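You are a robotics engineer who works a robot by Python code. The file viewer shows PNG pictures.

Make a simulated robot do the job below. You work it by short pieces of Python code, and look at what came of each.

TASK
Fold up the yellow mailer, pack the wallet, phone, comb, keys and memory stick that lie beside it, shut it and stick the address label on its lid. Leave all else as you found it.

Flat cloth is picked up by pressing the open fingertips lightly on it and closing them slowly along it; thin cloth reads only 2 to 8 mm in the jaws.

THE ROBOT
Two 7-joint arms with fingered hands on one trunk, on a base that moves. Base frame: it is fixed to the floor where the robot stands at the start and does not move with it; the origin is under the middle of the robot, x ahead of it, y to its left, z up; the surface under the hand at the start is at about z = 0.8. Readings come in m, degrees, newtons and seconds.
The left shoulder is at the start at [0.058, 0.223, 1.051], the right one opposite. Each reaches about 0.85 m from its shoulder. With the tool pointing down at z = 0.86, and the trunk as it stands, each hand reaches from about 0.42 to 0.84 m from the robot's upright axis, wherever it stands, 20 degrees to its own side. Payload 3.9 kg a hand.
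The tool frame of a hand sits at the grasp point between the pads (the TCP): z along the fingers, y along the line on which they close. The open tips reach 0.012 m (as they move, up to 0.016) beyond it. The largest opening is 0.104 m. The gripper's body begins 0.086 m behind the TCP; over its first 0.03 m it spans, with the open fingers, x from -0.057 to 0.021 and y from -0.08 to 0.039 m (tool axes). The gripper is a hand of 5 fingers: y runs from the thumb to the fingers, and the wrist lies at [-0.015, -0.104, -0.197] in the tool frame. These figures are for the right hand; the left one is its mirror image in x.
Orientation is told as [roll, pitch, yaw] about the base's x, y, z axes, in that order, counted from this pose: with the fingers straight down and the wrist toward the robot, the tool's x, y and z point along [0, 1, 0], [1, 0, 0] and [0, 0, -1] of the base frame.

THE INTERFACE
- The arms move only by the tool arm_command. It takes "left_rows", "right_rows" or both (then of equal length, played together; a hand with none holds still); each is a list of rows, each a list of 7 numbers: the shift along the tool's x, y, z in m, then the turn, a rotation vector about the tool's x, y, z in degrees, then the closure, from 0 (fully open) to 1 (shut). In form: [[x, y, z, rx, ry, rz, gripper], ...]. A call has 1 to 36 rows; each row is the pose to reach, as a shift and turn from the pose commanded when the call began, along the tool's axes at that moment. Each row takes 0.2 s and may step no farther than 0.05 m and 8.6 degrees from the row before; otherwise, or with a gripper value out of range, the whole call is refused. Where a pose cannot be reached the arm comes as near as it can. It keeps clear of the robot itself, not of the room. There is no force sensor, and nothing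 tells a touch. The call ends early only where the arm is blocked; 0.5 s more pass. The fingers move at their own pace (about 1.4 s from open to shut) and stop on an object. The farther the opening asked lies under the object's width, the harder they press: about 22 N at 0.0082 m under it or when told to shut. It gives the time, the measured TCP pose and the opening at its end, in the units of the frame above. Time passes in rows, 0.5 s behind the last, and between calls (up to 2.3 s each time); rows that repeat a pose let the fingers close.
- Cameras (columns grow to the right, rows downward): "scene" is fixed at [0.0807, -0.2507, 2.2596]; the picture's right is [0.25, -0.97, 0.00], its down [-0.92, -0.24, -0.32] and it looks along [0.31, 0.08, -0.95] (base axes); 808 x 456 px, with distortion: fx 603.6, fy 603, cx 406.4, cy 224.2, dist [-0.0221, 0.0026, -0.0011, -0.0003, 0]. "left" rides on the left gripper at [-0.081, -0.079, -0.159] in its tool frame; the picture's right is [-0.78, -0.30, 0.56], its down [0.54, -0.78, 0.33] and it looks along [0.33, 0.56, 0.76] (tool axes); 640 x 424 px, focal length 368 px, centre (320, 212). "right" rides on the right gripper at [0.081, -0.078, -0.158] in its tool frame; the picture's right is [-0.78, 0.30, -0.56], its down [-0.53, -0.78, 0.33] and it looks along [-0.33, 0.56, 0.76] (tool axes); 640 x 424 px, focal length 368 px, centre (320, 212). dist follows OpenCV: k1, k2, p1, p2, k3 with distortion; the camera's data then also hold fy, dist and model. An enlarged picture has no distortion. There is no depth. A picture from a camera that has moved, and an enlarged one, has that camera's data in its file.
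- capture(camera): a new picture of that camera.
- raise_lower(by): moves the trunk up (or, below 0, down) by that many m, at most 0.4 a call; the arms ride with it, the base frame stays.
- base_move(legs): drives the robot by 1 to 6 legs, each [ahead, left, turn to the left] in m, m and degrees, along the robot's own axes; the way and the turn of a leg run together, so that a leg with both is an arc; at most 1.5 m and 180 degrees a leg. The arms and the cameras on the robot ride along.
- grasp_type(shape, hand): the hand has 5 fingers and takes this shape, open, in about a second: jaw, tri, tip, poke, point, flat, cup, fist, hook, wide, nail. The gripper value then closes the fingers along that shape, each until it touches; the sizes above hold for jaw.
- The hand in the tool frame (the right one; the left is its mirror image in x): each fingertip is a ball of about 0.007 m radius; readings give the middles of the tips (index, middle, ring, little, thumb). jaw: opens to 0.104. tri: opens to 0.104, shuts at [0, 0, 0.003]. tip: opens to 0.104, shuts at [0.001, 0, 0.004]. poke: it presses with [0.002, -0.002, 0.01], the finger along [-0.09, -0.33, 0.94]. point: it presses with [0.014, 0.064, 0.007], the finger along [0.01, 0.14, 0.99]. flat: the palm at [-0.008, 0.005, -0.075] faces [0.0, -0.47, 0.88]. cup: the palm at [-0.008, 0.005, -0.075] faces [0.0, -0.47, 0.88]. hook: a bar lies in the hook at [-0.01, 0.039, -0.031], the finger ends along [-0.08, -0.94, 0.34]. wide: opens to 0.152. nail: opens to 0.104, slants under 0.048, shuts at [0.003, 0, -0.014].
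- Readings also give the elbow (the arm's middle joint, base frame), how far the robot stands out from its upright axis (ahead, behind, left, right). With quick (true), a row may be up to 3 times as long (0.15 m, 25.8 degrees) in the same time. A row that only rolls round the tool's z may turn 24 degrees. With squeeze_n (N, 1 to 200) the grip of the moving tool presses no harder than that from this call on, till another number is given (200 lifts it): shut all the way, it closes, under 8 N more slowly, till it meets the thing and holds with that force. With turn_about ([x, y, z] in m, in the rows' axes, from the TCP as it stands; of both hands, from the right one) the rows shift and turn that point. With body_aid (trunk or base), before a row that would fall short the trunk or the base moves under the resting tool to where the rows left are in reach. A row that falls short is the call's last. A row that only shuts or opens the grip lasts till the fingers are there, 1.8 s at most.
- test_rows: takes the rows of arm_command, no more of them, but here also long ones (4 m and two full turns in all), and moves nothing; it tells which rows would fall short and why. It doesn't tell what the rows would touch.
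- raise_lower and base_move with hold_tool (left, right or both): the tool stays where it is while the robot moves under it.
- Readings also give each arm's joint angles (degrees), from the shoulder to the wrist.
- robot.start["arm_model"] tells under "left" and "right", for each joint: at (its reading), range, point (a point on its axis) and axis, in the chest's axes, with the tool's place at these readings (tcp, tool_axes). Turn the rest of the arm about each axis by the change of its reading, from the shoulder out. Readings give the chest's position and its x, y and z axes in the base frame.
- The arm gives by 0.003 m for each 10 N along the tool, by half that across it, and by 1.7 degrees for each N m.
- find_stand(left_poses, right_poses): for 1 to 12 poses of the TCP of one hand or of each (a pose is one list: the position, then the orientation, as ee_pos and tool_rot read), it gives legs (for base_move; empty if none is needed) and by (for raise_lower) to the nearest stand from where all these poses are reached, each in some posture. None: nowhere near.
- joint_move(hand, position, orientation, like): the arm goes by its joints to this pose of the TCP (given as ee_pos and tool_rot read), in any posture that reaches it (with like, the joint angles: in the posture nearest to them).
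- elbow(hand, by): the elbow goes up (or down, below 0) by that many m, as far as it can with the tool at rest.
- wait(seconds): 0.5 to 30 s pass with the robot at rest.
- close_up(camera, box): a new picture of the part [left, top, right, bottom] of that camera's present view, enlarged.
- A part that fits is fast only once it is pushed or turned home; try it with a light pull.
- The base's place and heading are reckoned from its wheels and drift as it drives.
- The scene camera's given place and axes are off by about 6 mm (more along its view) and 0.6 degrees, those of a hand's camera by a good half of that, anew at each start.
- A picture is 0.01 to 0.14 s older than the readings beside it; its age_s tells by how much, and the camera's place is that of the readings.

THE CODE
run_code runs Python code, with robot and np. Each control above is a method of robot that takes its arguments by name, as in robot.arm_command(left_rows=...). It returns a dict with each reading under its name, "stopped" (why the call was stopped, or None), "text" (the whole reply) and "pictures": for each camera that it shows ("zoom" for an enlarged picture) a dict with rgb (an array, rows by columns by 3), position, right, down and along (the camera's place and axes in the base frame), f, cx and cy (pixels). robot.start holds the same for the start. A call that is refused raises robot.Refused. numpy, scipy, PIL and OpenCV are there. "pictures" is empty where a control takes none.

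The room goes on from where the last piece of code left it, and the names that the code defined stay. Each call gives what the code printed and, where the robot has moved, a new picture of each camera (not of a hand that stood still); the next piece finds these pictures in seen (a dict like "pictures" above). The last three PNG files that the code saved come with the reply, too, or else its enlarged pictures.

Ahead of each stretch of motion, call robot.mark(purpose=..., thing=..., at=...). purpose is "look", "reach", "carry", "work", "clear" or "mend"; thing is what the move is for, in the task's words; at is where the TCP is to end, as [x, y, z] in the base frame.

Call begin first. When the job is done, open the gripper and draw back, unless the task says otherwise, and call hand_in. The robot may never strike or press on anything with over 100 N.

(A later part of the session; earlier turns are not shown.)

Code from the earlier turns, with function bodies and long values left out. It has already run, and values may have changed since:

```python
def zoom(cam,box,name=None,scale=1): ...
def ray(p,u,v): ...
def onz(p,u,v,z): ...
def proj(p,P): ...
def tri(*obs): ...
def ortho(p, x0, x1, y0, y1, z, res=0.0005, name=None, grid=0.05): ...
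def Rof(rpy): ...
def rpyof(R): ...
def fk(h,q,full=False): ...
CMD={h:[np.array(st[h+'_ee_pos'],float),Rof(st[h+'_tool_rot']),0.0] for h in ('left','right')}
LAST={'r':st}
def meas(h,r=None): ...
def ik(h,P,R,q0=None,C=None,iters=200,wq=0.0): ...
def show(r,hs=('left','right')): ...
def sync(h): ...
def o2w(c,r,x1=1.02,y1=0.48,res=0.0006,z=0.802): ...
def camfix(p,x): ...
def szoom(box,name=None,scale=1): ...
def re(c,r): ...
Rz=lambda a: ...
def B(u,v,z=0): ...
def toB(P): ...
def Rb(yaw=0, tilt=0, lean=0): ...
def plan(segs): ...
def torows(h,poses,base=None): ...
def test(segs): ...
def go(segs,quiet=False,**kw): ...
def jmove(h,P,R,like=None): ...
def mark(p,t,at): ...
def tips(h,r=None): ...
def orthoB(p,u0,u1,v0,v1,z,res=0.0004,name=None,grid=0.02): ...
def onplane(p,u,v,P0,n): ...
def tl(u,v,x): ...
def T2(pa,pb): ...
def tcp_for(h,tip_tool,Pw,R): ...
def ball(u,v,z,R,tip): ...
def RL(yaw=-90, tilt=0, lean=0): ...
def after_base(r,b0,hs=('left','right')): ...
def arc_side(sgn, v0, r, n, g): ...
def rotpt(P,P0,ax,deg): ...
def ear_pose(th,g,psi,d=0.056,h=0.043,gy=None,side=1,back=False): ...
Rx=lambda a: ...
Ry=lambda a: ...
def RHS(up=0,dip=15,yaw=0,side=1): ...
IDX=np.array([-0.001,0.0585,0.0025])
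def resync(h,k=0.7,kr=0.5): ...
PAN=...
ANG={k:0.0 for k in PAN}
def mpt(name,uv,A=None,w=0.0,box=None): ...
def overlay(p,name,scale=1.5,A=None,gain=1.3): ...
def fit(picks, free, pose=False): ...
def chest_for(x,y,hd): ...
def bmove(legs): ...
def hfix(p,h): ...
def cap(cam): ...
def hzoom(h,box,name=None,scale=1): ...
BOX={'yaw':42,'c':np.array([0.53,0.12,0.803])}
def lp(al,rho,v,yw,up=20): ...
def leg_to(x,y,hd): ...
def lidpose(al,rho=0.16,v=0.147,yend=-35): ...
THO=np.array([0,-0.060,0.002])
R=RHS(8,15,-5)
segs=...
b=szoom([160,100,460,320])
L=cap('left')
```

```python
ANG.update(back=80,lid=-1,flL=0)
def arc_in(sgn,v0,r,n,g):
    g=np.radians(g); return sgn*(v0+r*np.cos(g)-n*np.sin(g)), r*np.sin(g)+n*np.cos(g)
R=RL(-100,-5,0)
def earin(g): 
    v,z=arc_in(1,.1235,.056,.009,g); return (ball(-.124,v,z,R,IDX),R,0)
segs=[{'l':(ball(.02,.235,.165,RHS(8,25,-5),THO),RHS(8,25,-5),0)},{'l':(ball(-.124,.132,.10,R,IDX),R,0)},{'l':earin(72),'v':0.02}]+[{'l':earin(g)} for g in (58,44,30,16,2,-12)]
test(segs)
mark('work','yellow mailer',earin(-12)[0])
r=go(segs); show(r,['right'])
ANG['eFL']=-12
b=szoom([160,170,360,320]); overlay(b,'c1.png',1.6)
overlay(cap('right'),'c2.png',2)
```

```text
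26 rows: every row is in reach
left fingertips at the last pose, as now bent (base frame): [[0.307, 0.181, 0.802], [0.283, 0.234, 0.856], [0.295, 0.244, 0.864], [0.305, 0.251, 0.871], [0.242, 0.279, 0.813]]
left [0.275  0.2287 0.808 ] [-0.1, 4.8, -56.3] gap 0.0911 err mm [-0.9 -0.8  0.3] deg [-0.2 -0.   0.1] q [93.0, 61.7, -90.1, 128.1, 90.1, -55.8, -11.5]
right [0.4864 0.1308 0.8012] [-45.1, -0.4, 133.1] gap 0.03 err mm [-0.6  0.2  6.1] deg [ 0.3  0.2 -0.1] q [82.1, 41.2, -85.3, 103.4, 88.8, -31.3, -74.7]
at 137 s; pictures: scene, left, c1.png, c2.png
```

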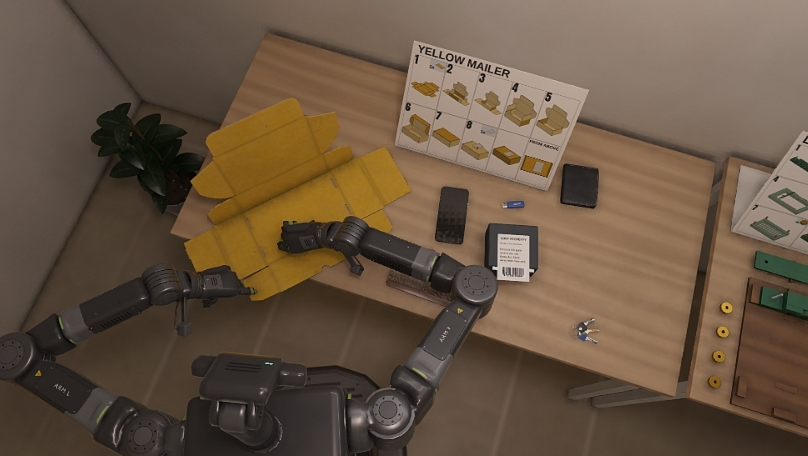

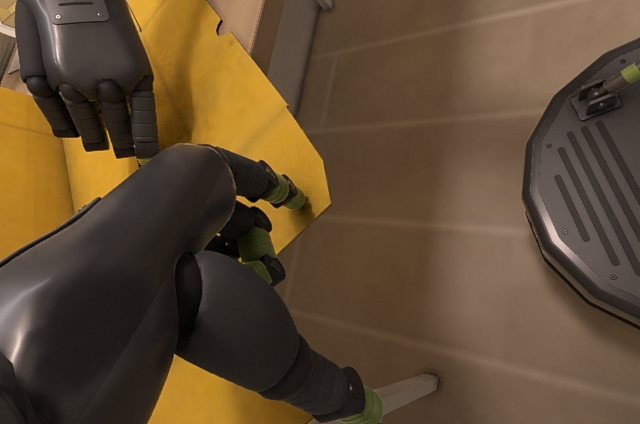

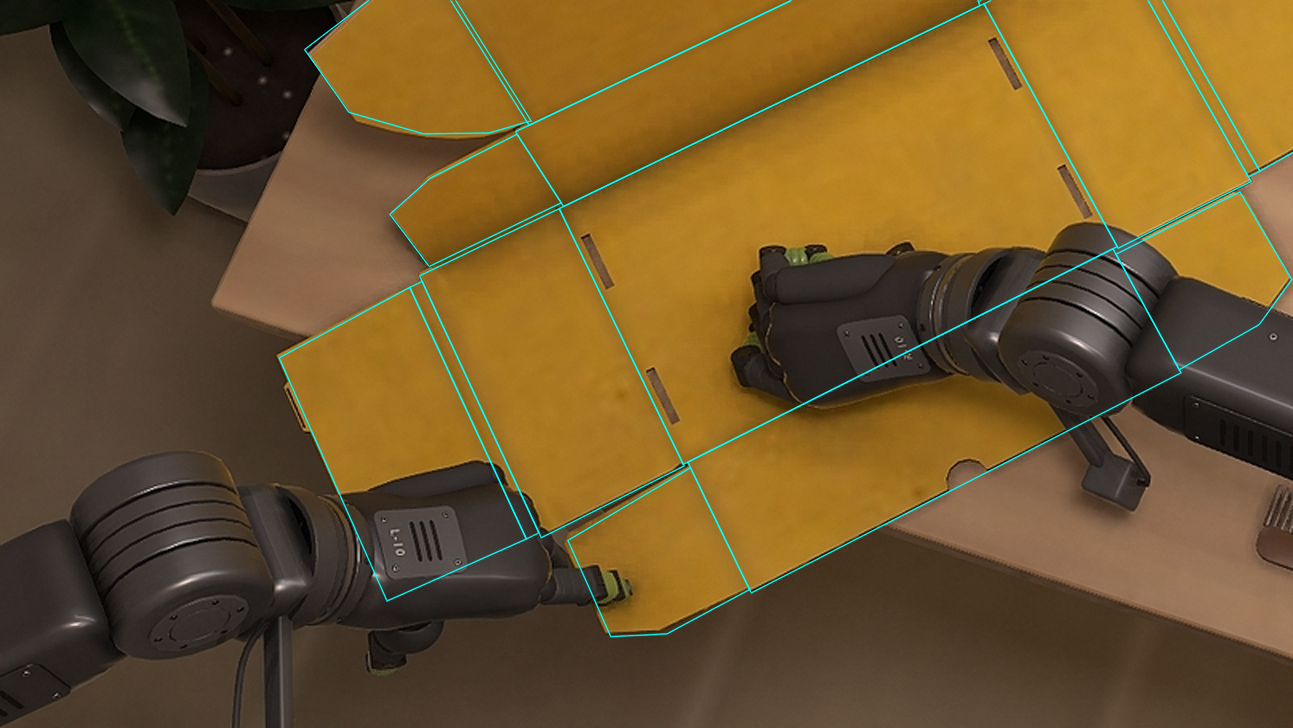

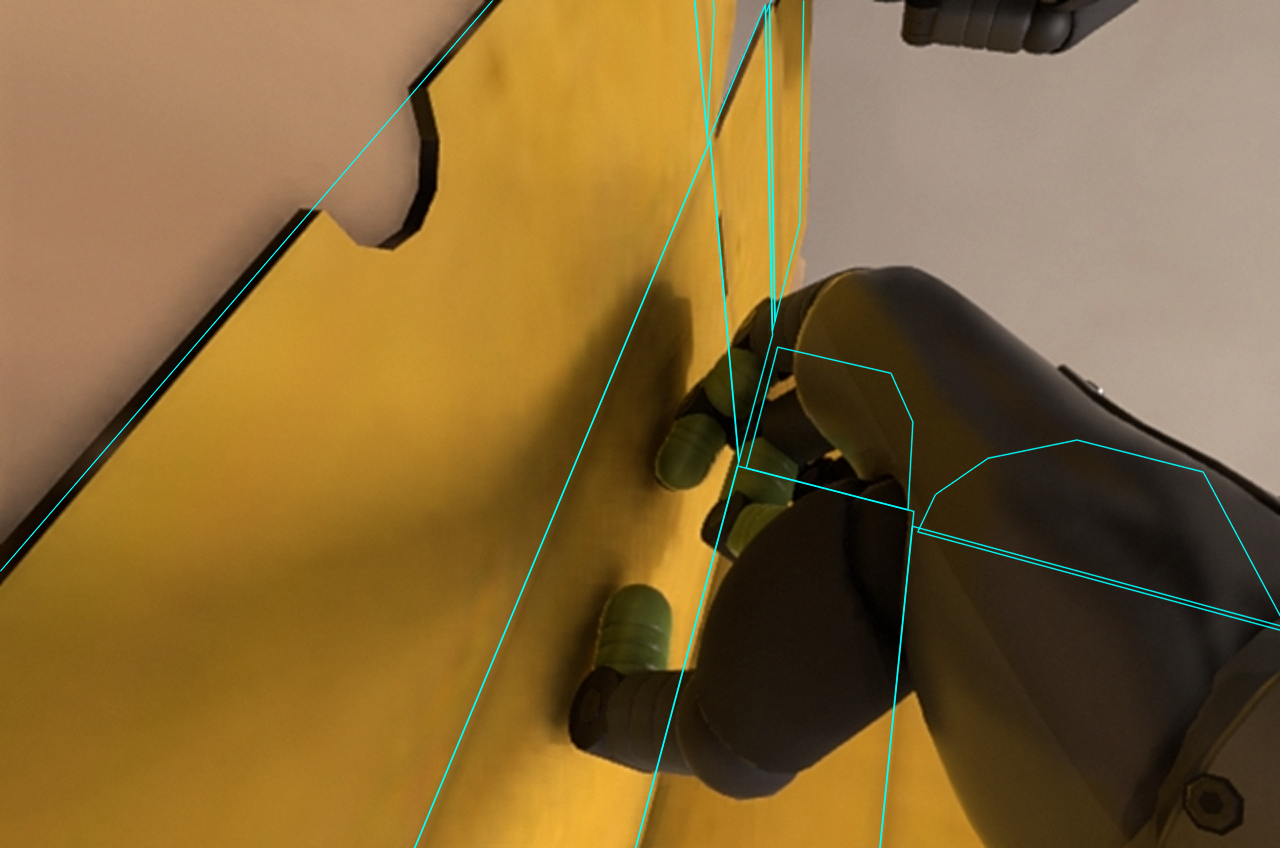

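```python
mark('work','yellow mailer',earin(-42)[0])
r=go([{'l':earin(g)} for g in (-24,-34,-42)]+[{'l':(None,None,None),'n':3}])
mark('reach','yellow mailer',B(-.05,.19,.07))
r=go([{'l':earin(-20)},{'l':earin(5)},{'l':(ball(-.10,.165,.05,R,IDX),None,None),'v':0.03}])
ANG['eFL']=0
b=szoom([200,220,320,310]); overlay(b,'c1.png',1.6)
overlay(cap('right'),'c2.png',2)
```

```text
left [0.2796 0.2199 0.7795] [-0.1, 4.8, -56.3] gap 0.0912 err mm [-2.5 -3.  -0.3] deg [-0.2 -0.   0.1] q [89.4, 59.4, -91.8, 126.7, 84.9, -53.0, -10.2]
left [0.303  0.2339 0.8604] [-0.1, 4.9, -56.3] gap 0.0927 err mm [-0.7 -1.1 -0.2] deg [-0.1  0.   0.1] q [98.8, 58.3, -85.9, 122.3, 98.8, -61.9, -13.6]
at 141 s; pictures: scene, left, c1.png, c2.png
```

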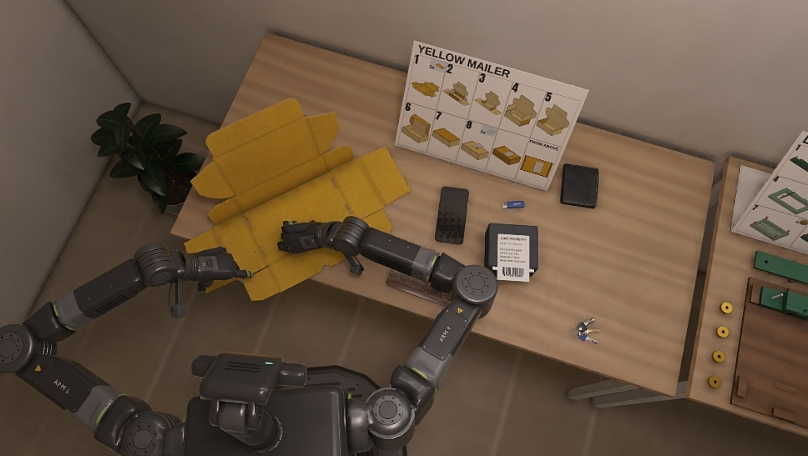

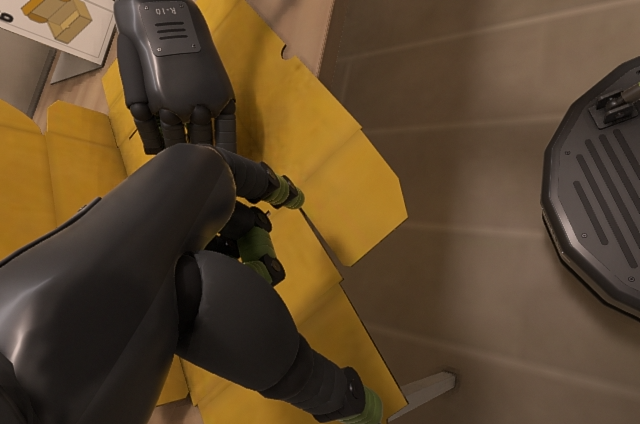

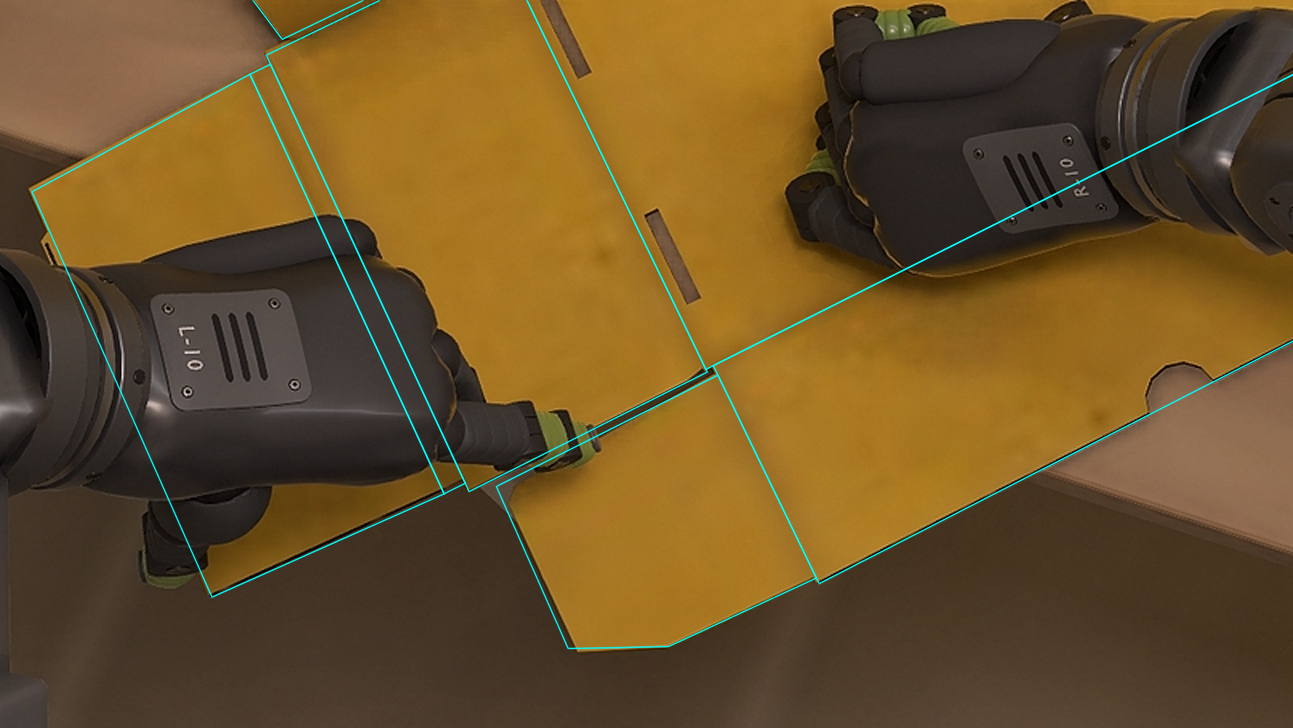

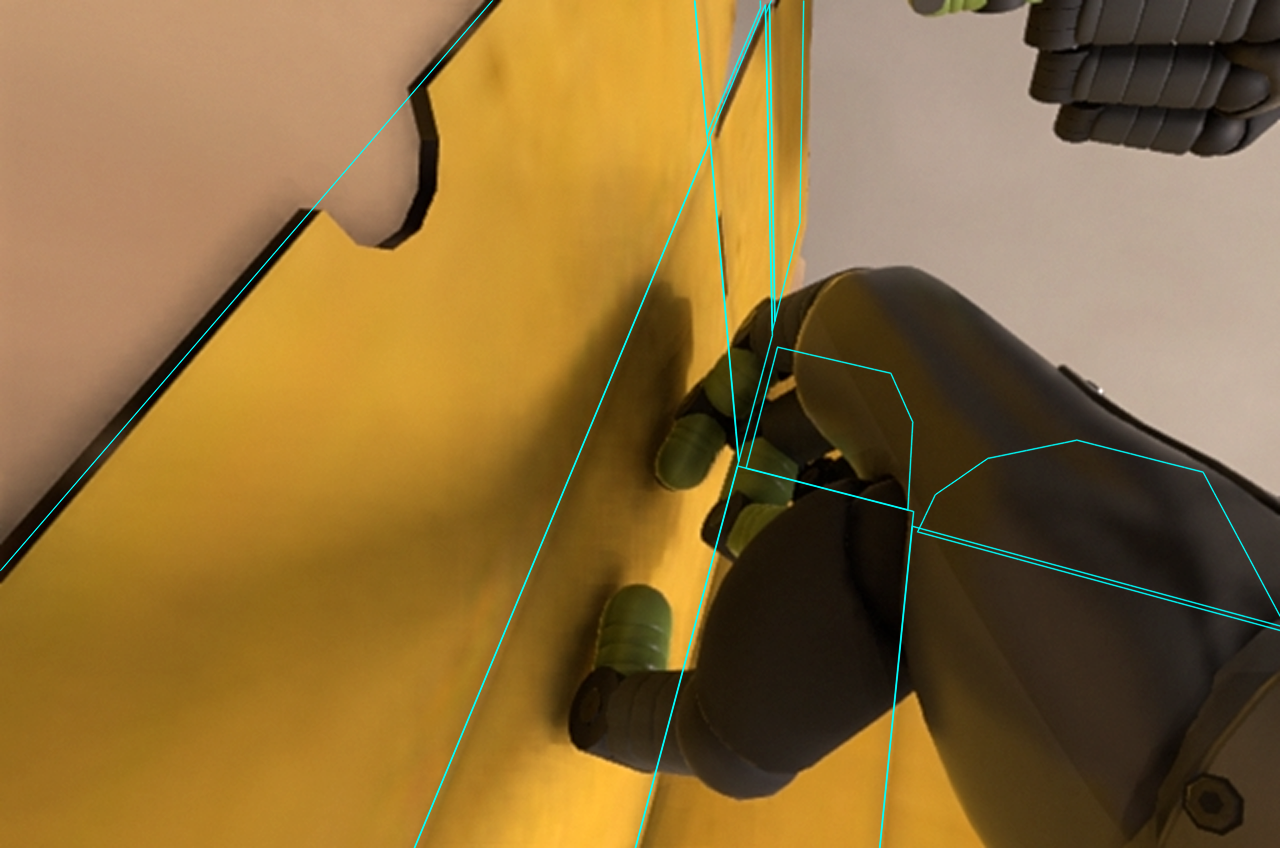

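```python
ANG['eFL']=-8
TH55=np.array([0,-0.0305,-0.0138])
Rf=RL(12,27)
mark('reach','yellow mailer',ball(-.147,.074,-.016,Rf,TH55))
segs=[{'r':(CMD['right'][0]+[0,0,0.025],None,None),'l':(B(-.07,.2,.06),RL(-95,0),0.3),'n':1},
      {'l':(B(.008,.085,.03),RL(-90),1.0),'r':(ball(-.178,.06,.035,Rf,TH55),Rf,0.55)},
      {'l':(B(.008,.085,.0065),None,None),'r':(ball(-.176,.074,-.017,Rf,TH55),None,None),'v':0.014},
      {'r':(ball(-.147,.074,-.017,Rf,TH55),None,None),'v':0.012}]
test(segs); r=go(segs)
print([toB(t) for t in tips('right')[[0,4]]],[toB(t) for t in tips('left')[[0,4]]],r['right_elbow'])
overlay(cap('right'),'c2.png',2)
```

```text
18 rows: every row is in reach
left fingertips at the last pose, as now bent (base frame): [[0.507, 0.159, 0.808], [0.471, 0.211, 0.857], [0.481, 0.224, 0.865], [0.489, 0.233, 0.872], [0.426, 0.245, 0.809]]
right fingertips at the last pose, as now bent (base frame): [[0.388, 0.126, 0.811], [0.376, 0.089, 0.829], [0.385, 0.074, 0.836], [0.393, 0.065, 0.84], [0.367, 0.094, 0.793]]
left [0.4647 0.1986 0.8158] [0.0, -0.1, -46.4] gap 0.0 err mm [-3.7 -4.   6.3] deg [-0.1 -0.1  0. ] q [93.6, 35.5, -88.5, 91.9, 92.6, -51.7, -12.3]
right [0.3795 0.1141 0.7887] [-0.1, -27.0, 55.3] gap 0.0471 err mm [-3.1 -1.3  1.1] deg [-0.1 -0.1 -0.3] q [41.5, 33.8, -59.2, 131.6, 7.2, -61.8, 43.3]
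[array([-0.0973,  0.0873,  0.0118]), array([-0.1516,  0.0757, -0.0161])] [array([0.001 , 0.0812, 0.0087]), array([0.0063, 0.0913, 0.0093])] [0.3066, -0.3282, 0.818]
at 145 s; pictures: scene, right, left, c2.png
```

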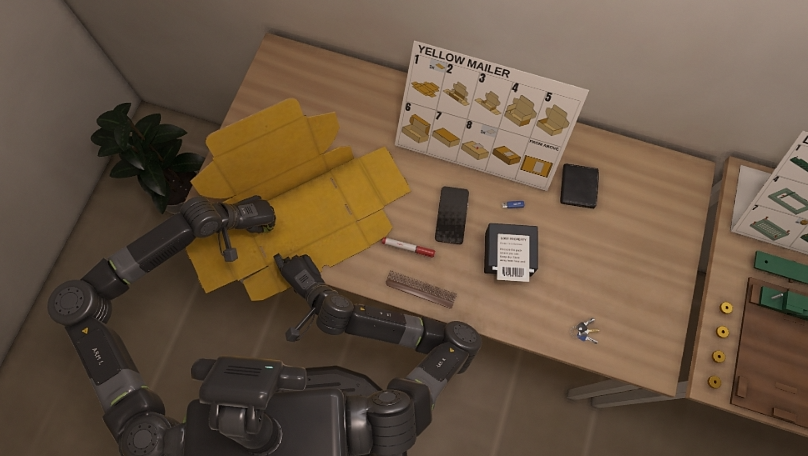

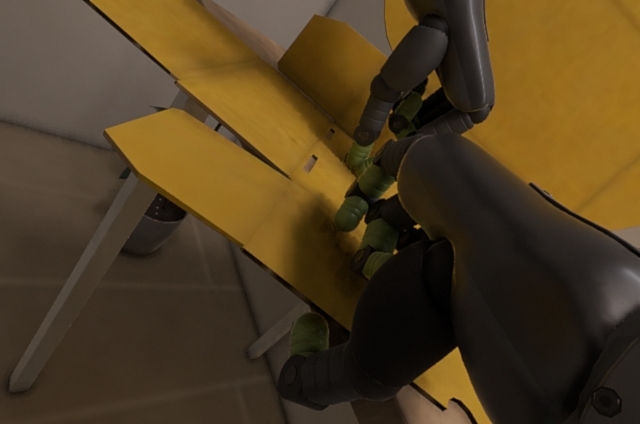

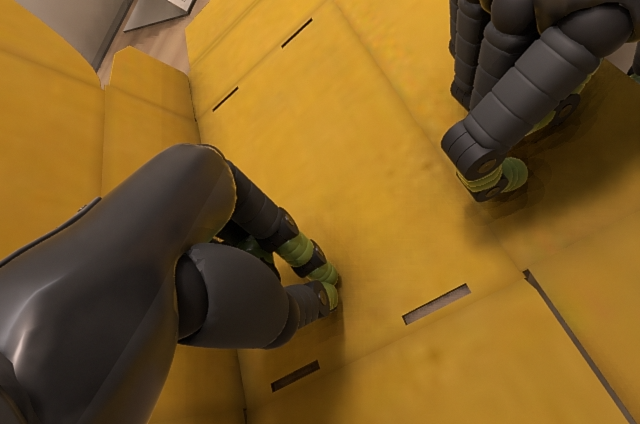

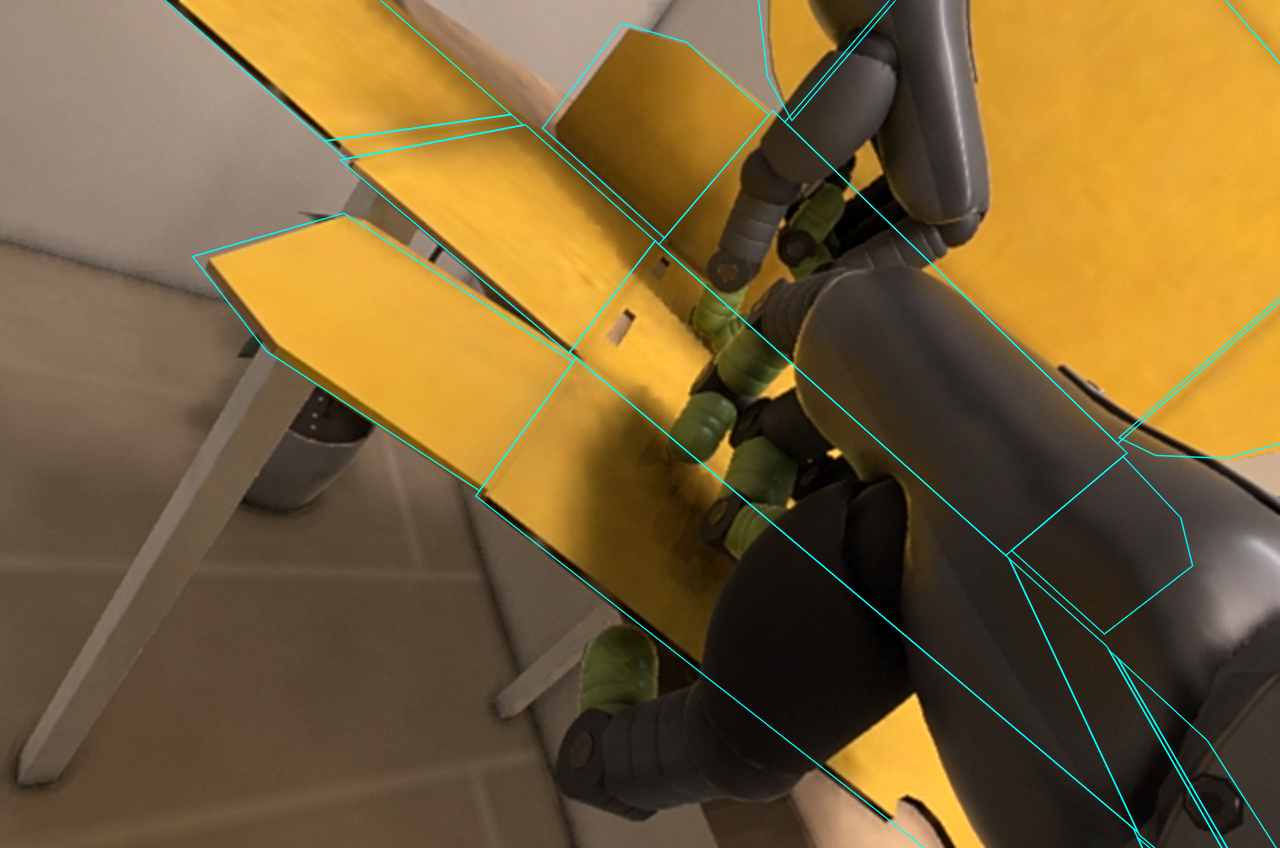

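```python
mark('work','yellow mailer',CMD['right'][0])
r=robot.elbow(hand='right',by=0.12); show(r); print(r['right_elbow'],[toB(t) for t in tips('right')[[0,4]]])
def arc_front(r_,n,th):
    t=np.radians(th); return -0.0795-r_*np.cos(t)-n*np.sin(t), r_*np.sin(t)-n*np.cos(t)
def fw(th):
    u,z=arc_front(np.interp(th,[0,50],[.068,.061]),.010,th)
    R=RL(np.interp(th,[0,90],[12,10]),np.interp(th,[0,60,125],[27,12,15]))
    return ball(u,np.interp(th,[10,95],[.074,-.035]),z,R,TH55),R,0.55
segs=[{'r':fw(t)} for t in (0,8,16,25,34,43,52,61,70,79,88,97,106,114,121,126)]
test(segs)
q=None
for s in segs[::3]:
    q,e,p=ik('right',s['r'][0],s['r'][1],q); print(q.round(),e.round(4),p[3])
```

```text
STOPPED stopped (right hand): the arm was blocked; the commanded pose is now the measured one
left [0.4642 0.2016 0.8134] [-0.2, -0.3, -46.4] gap 0.0 err mm [-4.2 -1.   3.9] deg [-0.4 -0.1  0. ] q [93.4, 35.3, -88.5, 91.9, 92.4, -51.8, -12.1]
right [0.3786 0.1168 0.7859] [-0.2, -27.0, 55.4] gap 0.0471 err mm [-4.   1.4 -1.7] deg [-0.1 -0.1 -0.3] q [41.6, 34.2, -59.6, 131.7, 6.8, -61.4, 43.8]
[0.31, -0.3325, 0.8184] [array([-0.0961,  0.0899,  0.009 ]), array([-0.1503,  0.0782, -0.0189])]
16 rows: every row is in reach
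right fingertips at the last pose, as now bent (base frame): [[0.542, 0.121, 0.871], [0.525, 0.082, 0.895], [0.535, 0.068, 0.903], [0.543, 0.059, 0.908], [0.506, 0.073, 0.856]]
[ 43.  35. -59. 132.   9. -61.  44.] 0.0 [ 0.3064 -0.3306  0.8252]
[ 51.  35. -56. 131.  23. -69.  41.] 0.0 [ 0.3365 -0.3215  0.8527]
[ 59.  36. -54. 125.  37. -74.  37.] 0.0 [ 0.3613 -0.3176  0.8853]
[ 63.  37. -51. 119.  44. -72.  32.] 0.0 [ 0.3705 -0.321   0.9033]
[ 65.  37. -51. 112.  46. -68.  27.] 0.0 [ 0.3749 -0.3155  0.9078]
[ 65.  34. -52. 108.  45. -66.  26.] 0.0 [ 0.3774 -0.3027  0.9049]
at 146 s; pictures: scene
```

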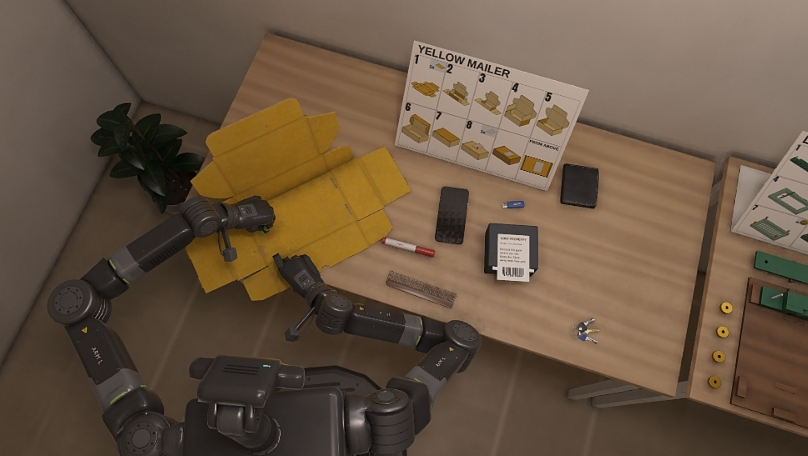

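```python
print(r['text'])
sync('right'); 
r0=LAST['r']; C0=(np.array(r0['chest position']),np.array(r0['chest axes']).T)
P,R=meas('right')
def edge_d(e): return np.hypot(min(0,e[0]-(0.395-0.0575*(0.442-e[1]))),max(0,e[2]-0.802))
for nm,d in (('up',np.array([0,0,1.])),('back',Rz(20)@np.array([-1.,0,0])),('left',Rz(20)@np.array([0,1.,0]))):
    q=None;o=[]
    for s in (0,0.01,0.02,0.04,0.06,0.08,0.1):
        q,e,p=ik('right',P,R,q,(C0[0]+d*s,C0[1])); o.append((p[3].round(3).tolist(),round(edge_d(p[3]),3)))
    print(nm,o)
a=szoom([390,290,510,390],'c1.png',1.4)
```

```text
t: 146.0
left_ee_pos: [0.4642, 0.2016, 0.8134]
left_tool_rot: [-0.2, -0.3, -46.4]
left_finger_gap: 0.0
left_shape: tip
left_fingertips: [[-0.0033, -0.0105, -0.0019], [0.0092, -0.0014, -0.0554], [0.0253, -0.0054, -0.0637], [0.0361, -0.0058, -0.0686], [0.0059, 0.0063, -0.0022]]
left_joint angles: [93.4, 35.3, -88.5, 91.9, 92.4, -51.8, -12.1]
left_elbow: [0.1513, 0.4496, 1.0223]
right_ee_pos: [0.3786, 0.1168, 0.7859]
right_tool_rot: [-0.2, -27.0, 55.4]
right_finger_gap: 0.0471
right_shape: nail
right_fingertips: [[0.0009, 0.0303, -0.0139], [-0.0085, -0.0042, -0.047], [-0.0253, -0.0073, -0.056], [-0.0376, -0.0078, -0.0624], [0.0006, -0.0318, -0.0142]]
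right_joint angles: [41.6, 34.2, -59.6, 131.7, 6.8, -61.4, 43.8]
right_elbow: [0.31, -0.3325, 0.8184]
right hand out of reach, approached as far as the arm can: row 1
trunk travel left (down, up): [-0.175, 0.216]
robot x, y, heading: [-0.0268, -0.0363, 19.8]
stands out: [0.61, 0.426, 0.466, 0.465]
chest position: [-0.0154, -0.0259, 1.056]
chest axes: [[0.9287, 0.3326, -0.1641], [-0.3376, 0.9413, -0.0029], [0.1535, 0.0581, 0.9864]]
stopped (right hand): the arm was blocked; the commanded pose is now the measured one
up [([0.301, -0.329, 0.82], np.float64(0.053)), ([0.297, -0.332, 0.827], np.float64(0.059)), ([0.292, -0.334, 0.834], np.float64(0.067)), ([0.283, -0.338, 0.849], np.float64(0.082)), ([0.274, -0.34, 0.863], np.float64(0.097)), ([0.266, -0.342, 0.878], np.float64(0.114)), ([0.257, -0.343, 0.893], np.float64(0.13))]
back [([0.301, -0.329, 0.82], np.float64(0.053)), ([0.296, -0.33, 0.822], np.float64(0.058)), ([0.29, -0.331, 0.825], np.float64(0.064)), ([0.279, -0.333, 0.83], np.float64(0.077)), ([0.268, -0.334, 0.835], np.float64(0.089)), ([0.256, -0.334, 0.84], np.float64(0.102)), ([0.244, -0.334, 0.845], np.float64(0.115))]
left [([0.301, -0.329, 0.82], np.float64(0.053)), ([0.297, -0.331, 0.825], np.float64(0.058)), ([0.292, -0.333, 0.83], np.float64(0.064)), ([0.282, -0.336, 0.841], np.float64(0.078)), ([0.271, -0.338, 0.854], np.float64(0.094)), ([0.26, -0.34, 0.869], np.float64(0.113)), ([0.247, -0.341, 0.885], np.float64(0.133))]
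at 146 s; pictures: c1.png
```

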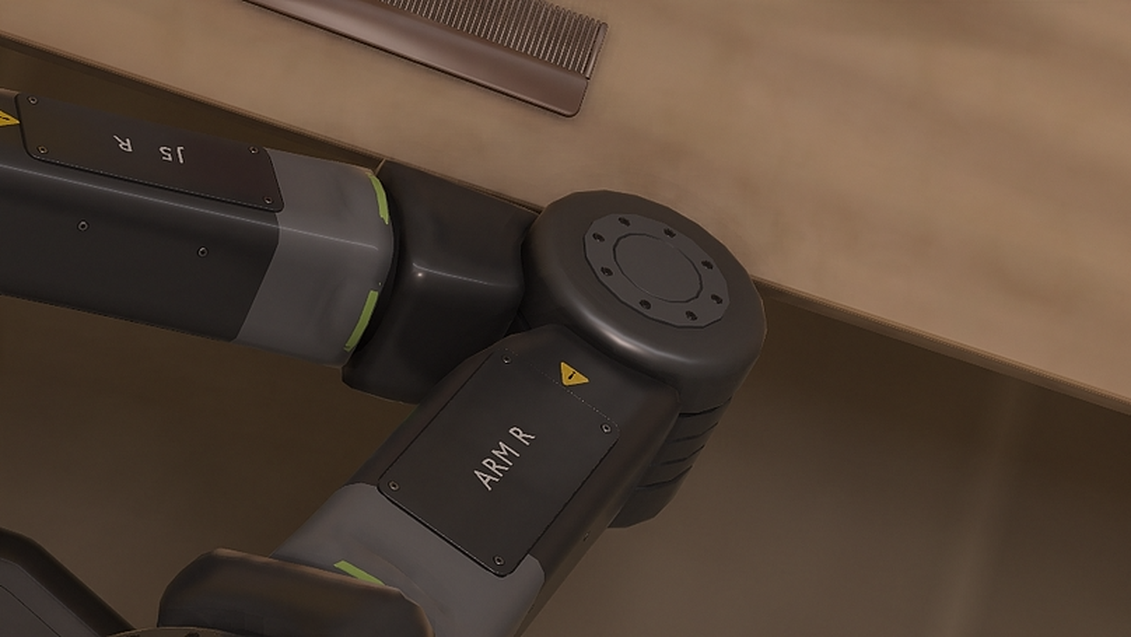

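```python
mark('mend','yellow mailer',CMD['right'][0])
r=robot.raise_lower(by=0.08,hold_tool='both'); show(r); print(r['right_elbow'],r['chest position'],r['chest axes'],r['left_fingertips'])
print([toB(t) for t in tips('right')[[0,4]]],[toB(t) for t in tips('left')[[0,4]]])
b=szoom([160,100,460,320]); overlay(b,'c1.png',1.6)
```

```text
left [0.4667 0.1997 0.8117] [-0.4, 0.0, -46.5] gap 0.0 err mm [-1.7 -2.9  2.2] deg [-0.3  0.3 -0.1] q [80.4, 30.6, -91.7, 80.2, 93.4, -44.5, -22.1]
right [0.3818 0.1149 0.785 ] [0.3, -27.0, 55.4] gap 0.0477 err mm [ 3.2 -1.9 -0.9] deg [0.3 0.4 0.2] q [31.2, 33.7, -63.0, 117.2, -1.3, -45.1, 46.5]
[0.2596, -0.3456, 0.8894] [-0.0363, -0.037, 1.1386] [[0.9391, 0.3364, -0.0706], [-0.3373, 0.9414, 0.0], [0.0665, 0.0238, 0.9975]] [[-0.0038, -0.0103, -0.0015], [0.0088, -0.0021, -0.0575], [0.0247, -0.0036, -0.0664], [0.0369, -0.0059, -0.0697], [0.0059, 0.0063, -0.0022]]
[array([-0.0949,  0.0861,  0.0085]), array([-0.1493,  0.0745, -0.0198])] [array([0.001 , 0.0944, 0.0102]), array([0.0107, 0.0778, 0.0109])]
at 148 s; pictures: scene, c1.png
```

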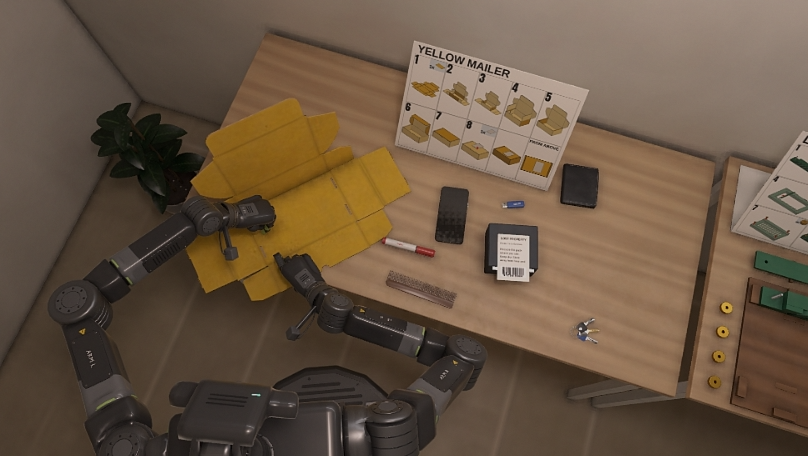

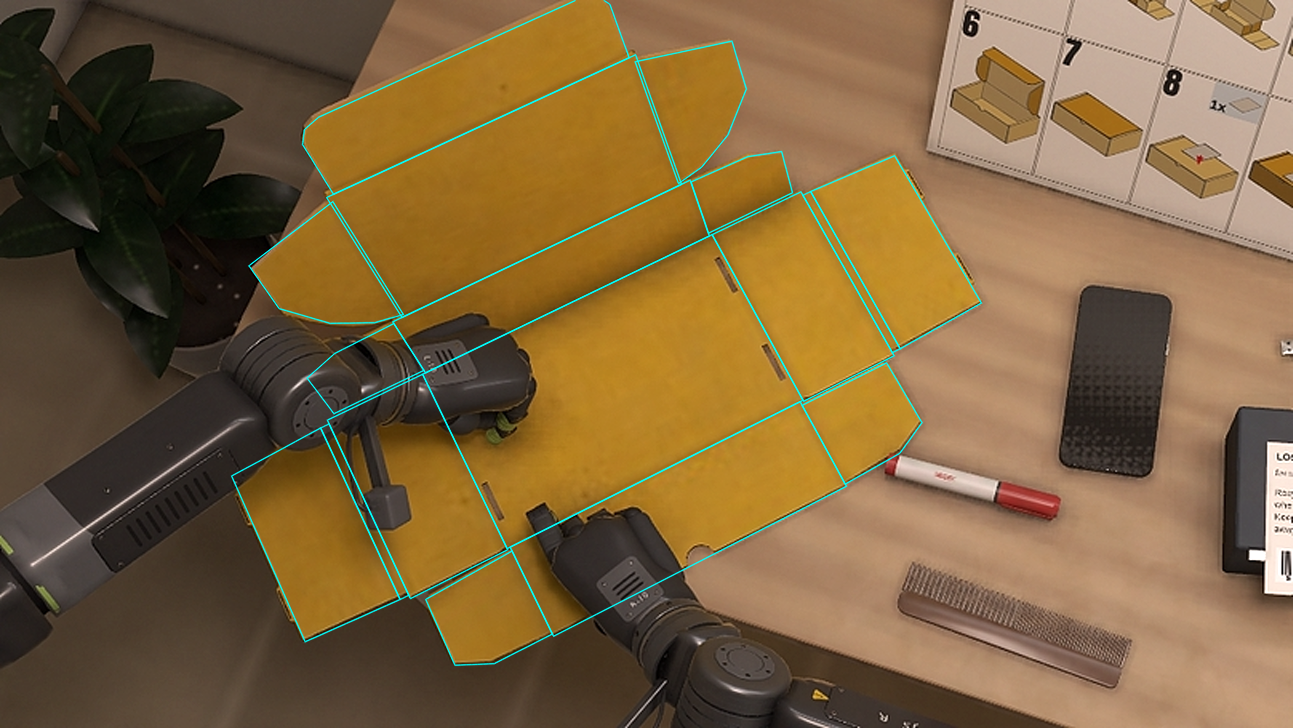

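```python
def armcheck(segs):
    out=plan(segs)
    for h in out:
        q=None; worst=(9,None); qs=[]; emax=0
        for i,(P,R,g) in enumerate(out[h]):
            q,e,p=ik(h,P,R,q); qs.append(q); emax=max(emax,e)
            for X in list(np.linspace(p[3],p[5],5))+[(p[1]+p[3])/2]:
                dx=min(0,X[0]-(0.395-0.0575*(0.442-X[1]))); dy=max(0,X[1]-0.44)
                d=np.sqrt(dx*dx+dy*dy+max(0,X[2]-0.802)**2)
                dd=np.linalg.norm(np.maximum(0,np.abs(X-[0.56,-0.39,0.84])-[0.08,0.075,0.045]))
                if min(d,dd)<worst[0]: worst=(min(d,dd),i,X.round(3))
        qs=np.array(qs); print(h,'clearance',round(worst[0],3),worst[1:],'ik err',round(emax,4),'elbow range',qs[:,3].min().round(),qs[:,3].max().round())
resync('right',0.8)
segs=[{'r':fw(t)} for t in (0,8,16,25,34,43,52,61,70,79,88,97,106,114,121,126)]
segs[0]['l']=(CMD['left'][0]+[0,0,-0.002],None,None)
armcheck(segs)
mark('work','yellow mailer',fw(126)[0])
r=go(segs); print(r['right_elbow'])
ANG['front']=125
b=szoom([200,150,420,310]); overlay(b,'c1.png',1.6)
overlay(cap('left'),'c2.png',2)
```

```text
left clearance 0.203 (0, array([0.407, 0.289, 1.005])) ik err 0.0 elbow range 79.0 79.0
right clearance 0.124 (1, array([ 0.274, -0.34 ,  0.899])) ik err 0.0001 elbow range 98.0 120.0
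left [0.4686 0.1999 0.816 ] [0.2, -0.4, -46.2] gap 0.0 err mm [ 0.2 -2.7  8.5] deg [-0.2 -0.4  0.2] q [80.7, 30.9, -91.6, 80.8, 92.9, -44.2, -21.5]
right [0.5305 0.0976 0.8539] [-0.1, -15.1, 53.5] gap 0.0461 err mm [ 3.1 -3.4  1.1] deg [ 0.  -0.1 -0.1] q [57.0, 34.2, -60.8, 98.5, 40.3, -51.1, 25.9]
[0.35, -0.3176, 0.9794]
at 152 s; pictures: scene, right, left, c1.png, c2.png
```

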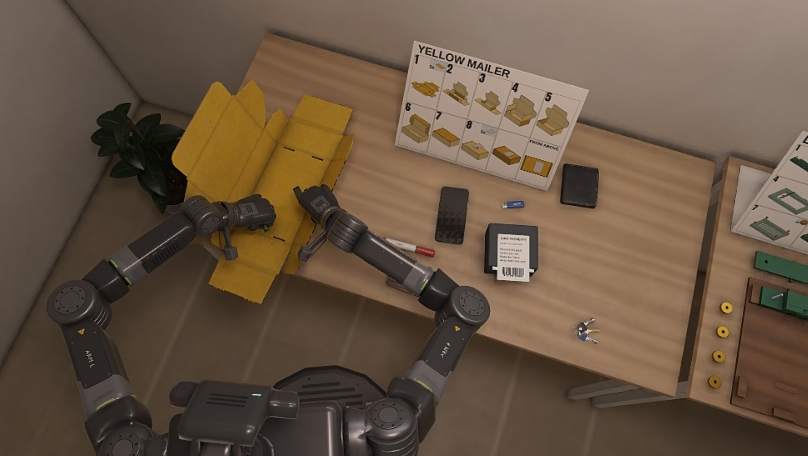

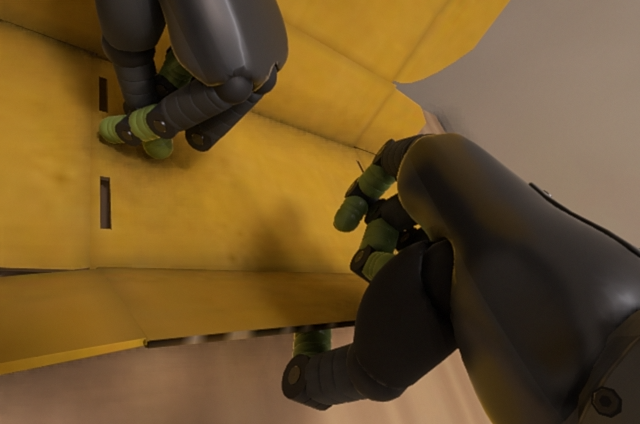

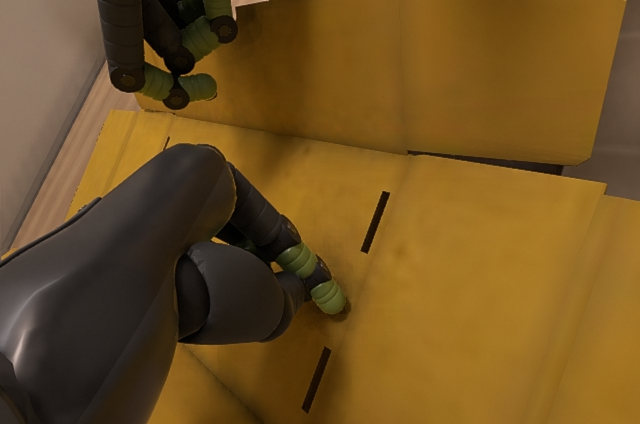

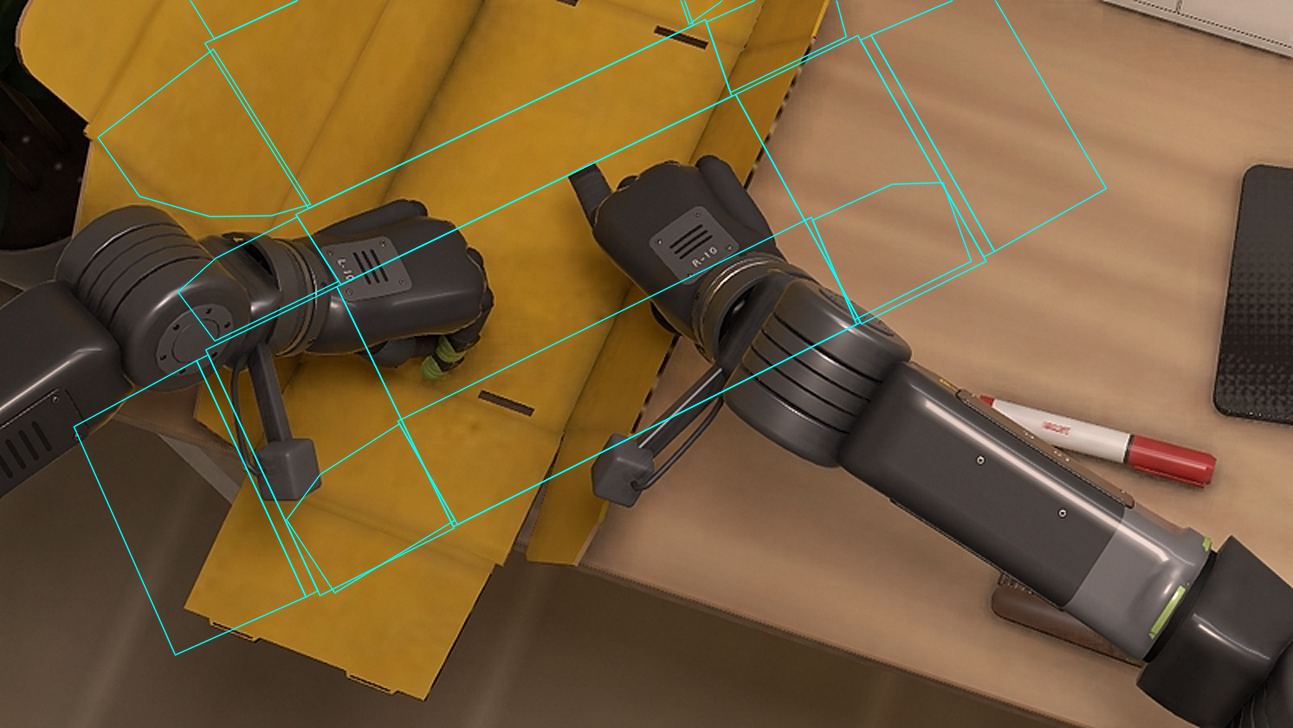

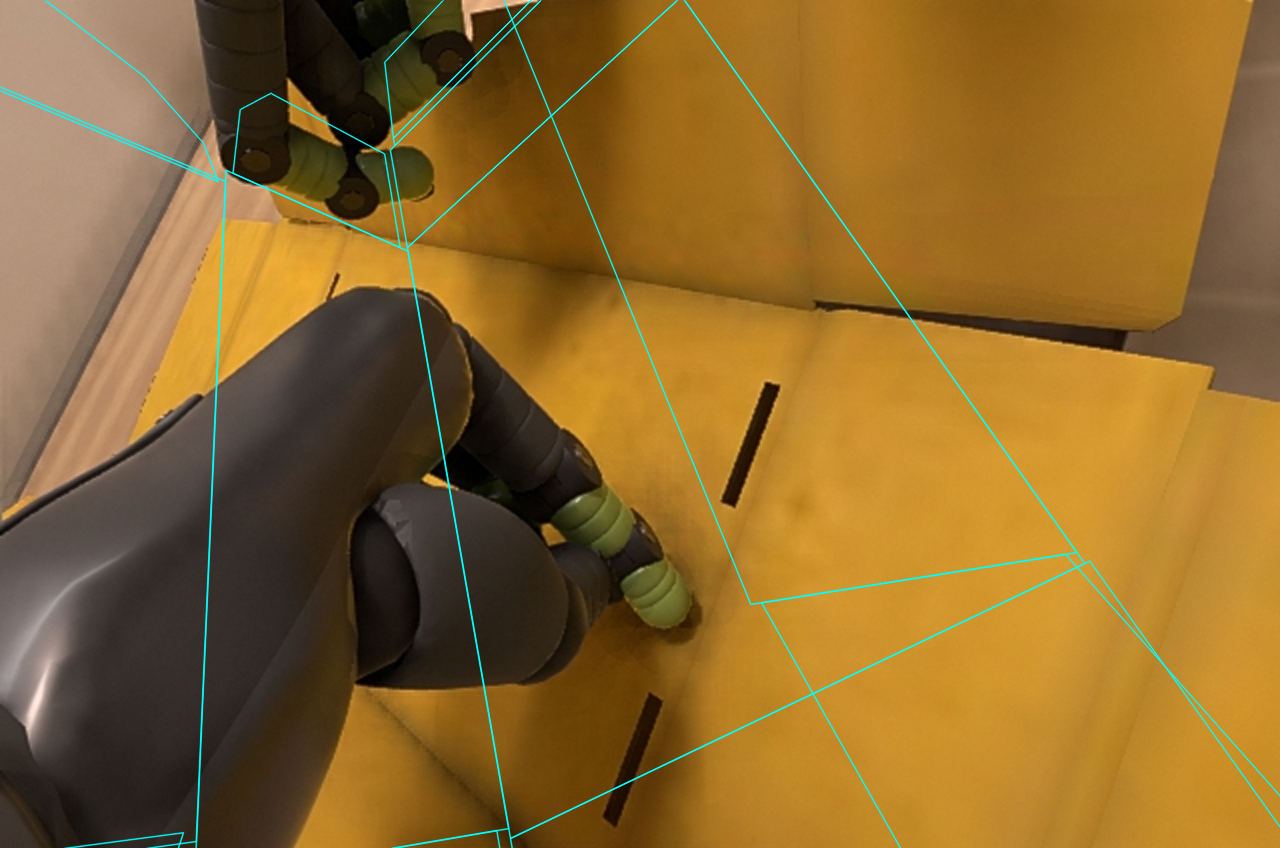

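```python
print(BOX, ANG)
print(PAN)
ps=cap('scene')
from PIL import Image
Image.fromarray(ps['rgb']).save('/tmp/s.png')
```

```text
{'yaw': np.float64(43.56909365715352), 'c': array([0.5212, 0.1355, 0.803 ])} {'base': 0.0, 'front': 125, 'back': 80, 'lid': -1, 'tuck': 0, 'eFL': -8, 'eBL': 0.0, 'flL': 0, 'outL': 0.0, 'stL': 0.0, 'inL': 0.0, 'eFR': 0.0, 'eBR': 0.0, 'flR': 0.0, 'outR': 0.0, 'stR': 0.0, 'inR': 0.0}
{'base': (None, None, None, [(-0.0795, 0.126), (-0.0795, -0.126), (0.081, -0.126), (0.081, 0.126)]), 'front': ('base', (-0.0795, 0), (0, 1, 0), [(-0.0795, 0.1235), (-0.158, 0.1235), (-0.158, -0.1235), (-0.0795, -0.1235)]), 'back': ('base', (0.081, 0), (0, -1, 0), [(0.081, 0.1235), (0.1595, 0.1235), (0.1595, -0.1235), (0.081, -0.1235)]), 'lid': ('back', (0.1595, 0), (0, -1, 0), [(0.1595, 0.116), (0.3155, 0.116), (0.3155, -0.116), (0.1595, -0.116)]), 'tuck': ('lid', (0.3155, 0), (0, -1, 0), [(0.3155, 0.111), (0.372, 0.111), (0.384, 0.105), (0.389, 0.093), (0.389, -0.093), (0.384, -0.105), (0.372, -0.111), (0.3155, -0.111)]), 'eFL': ('front', (0, 0.1235), (1, 0, 0), [(-0.083, 0.1235), (-0.083, 0.198), (-0.14, 0.199), (-0.154, 0.172), (-0.156, 0.1235)]), 'eBL': ('back', (0, 0.1235), (1, 0, 0), [(0.085, 0.1235), (0.085, 0.199), (0.142, 0.199), (0.155, 0.172), (0.157, 0.1235)]), 'flL': ('lid', (0, 0.114), (1, 0, 0), [(0.162, 0.114), (0.168, 0.135), (0.19, 0.162), (0.23, 0.1855), (0.2855, 0.185), (0.309, 0.114)]), 'outL': ('base', (0, 0.126), (1, 0, 0), [(-0.0805, 0.126), (-0.0805, 0.206), (0.081, 0.206), (0.081, 0.126)]), 'stL': ('outL', (0, 0.206), (1, 0, 0), [(-0.0775, 0.206), (-0.0775, 0.213), (0.0775, 0.213), (0.0775, 0.206)]), 'inL': ('stL', (0, 0.213), (1, 0, 0), [(-0.0775, 0.213), (-0.0737, 0.288), (0.0737, 0.288), (0.0775, 0.213)]), 'eFR': ('front', (0, -0.1235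), (-1, 0, 0), [(-0.083, -0.1235), (-0.083, -0.198), (-0.14, -0.199), (-0.154, -0.172), (-0.156, -0.1235)]), 'eBR': ('back', (0, -0.1235), (-1, 0, 0), [(0.085, -0.1235), (0.085, -0.199), (0.142, -0.199), (0.155, -0.172), (0.157, -0.1235)]), 'flR': ('lid', (0, -0.114), (-1, 0, 0), [(0.162, -0.114), (0.168, -0.135), (0.19, -0.162), (0.23, -0.1855), (0.2855, -0.185), (0.309, -0.114)]), 'outR': ('base', (0, -0.126), (-1, 0, 0), [(-0.0805, -0.126), (-0.0805, -0.206), (0.081, -0.206), (0.081, -0.126)]), 'stR': ('outR', (0, -0.206), (-1, 0, 0), [(-0.0775, -0.206), (-0.0775, -0.213), (0.0775, -0.213), (0.0775, -0.206)]), 'inR': ('stR', (0, -0.213), (-1, 0, 0), [(-0.0775, -0.213), (-0.0737, -0.288), (0.0737, -0.288), (0.0775, -0.213)])}
at 152 s; pictures: s.png
```

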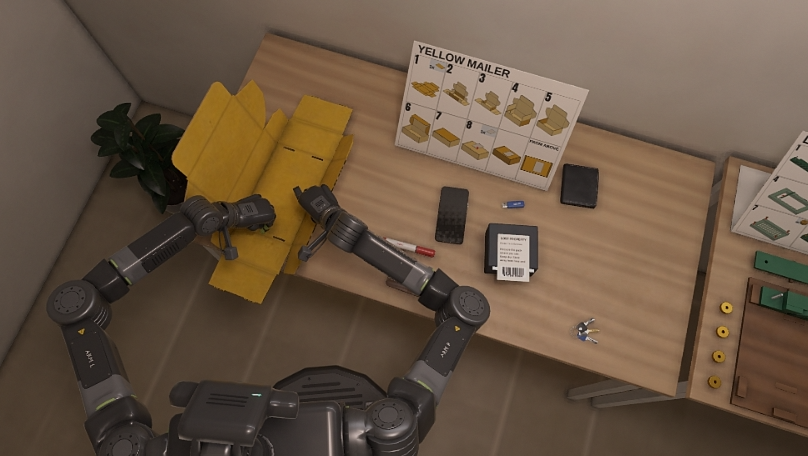

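```python
z1=szoom([160,60,400,320],'/tmp/z1.png',1)
print(z1['rgb'].shape)
pl=cap('left'); pr=cap('right')
Image.fromarray(pl['rgb']).save('/tmp/l.png');Image.fromarray(pr['rgb']).save('/tmp/r.png')
```

```text
(455, 808, 3)
at 152 s; pictures: z1.png, l.png, r.png
```

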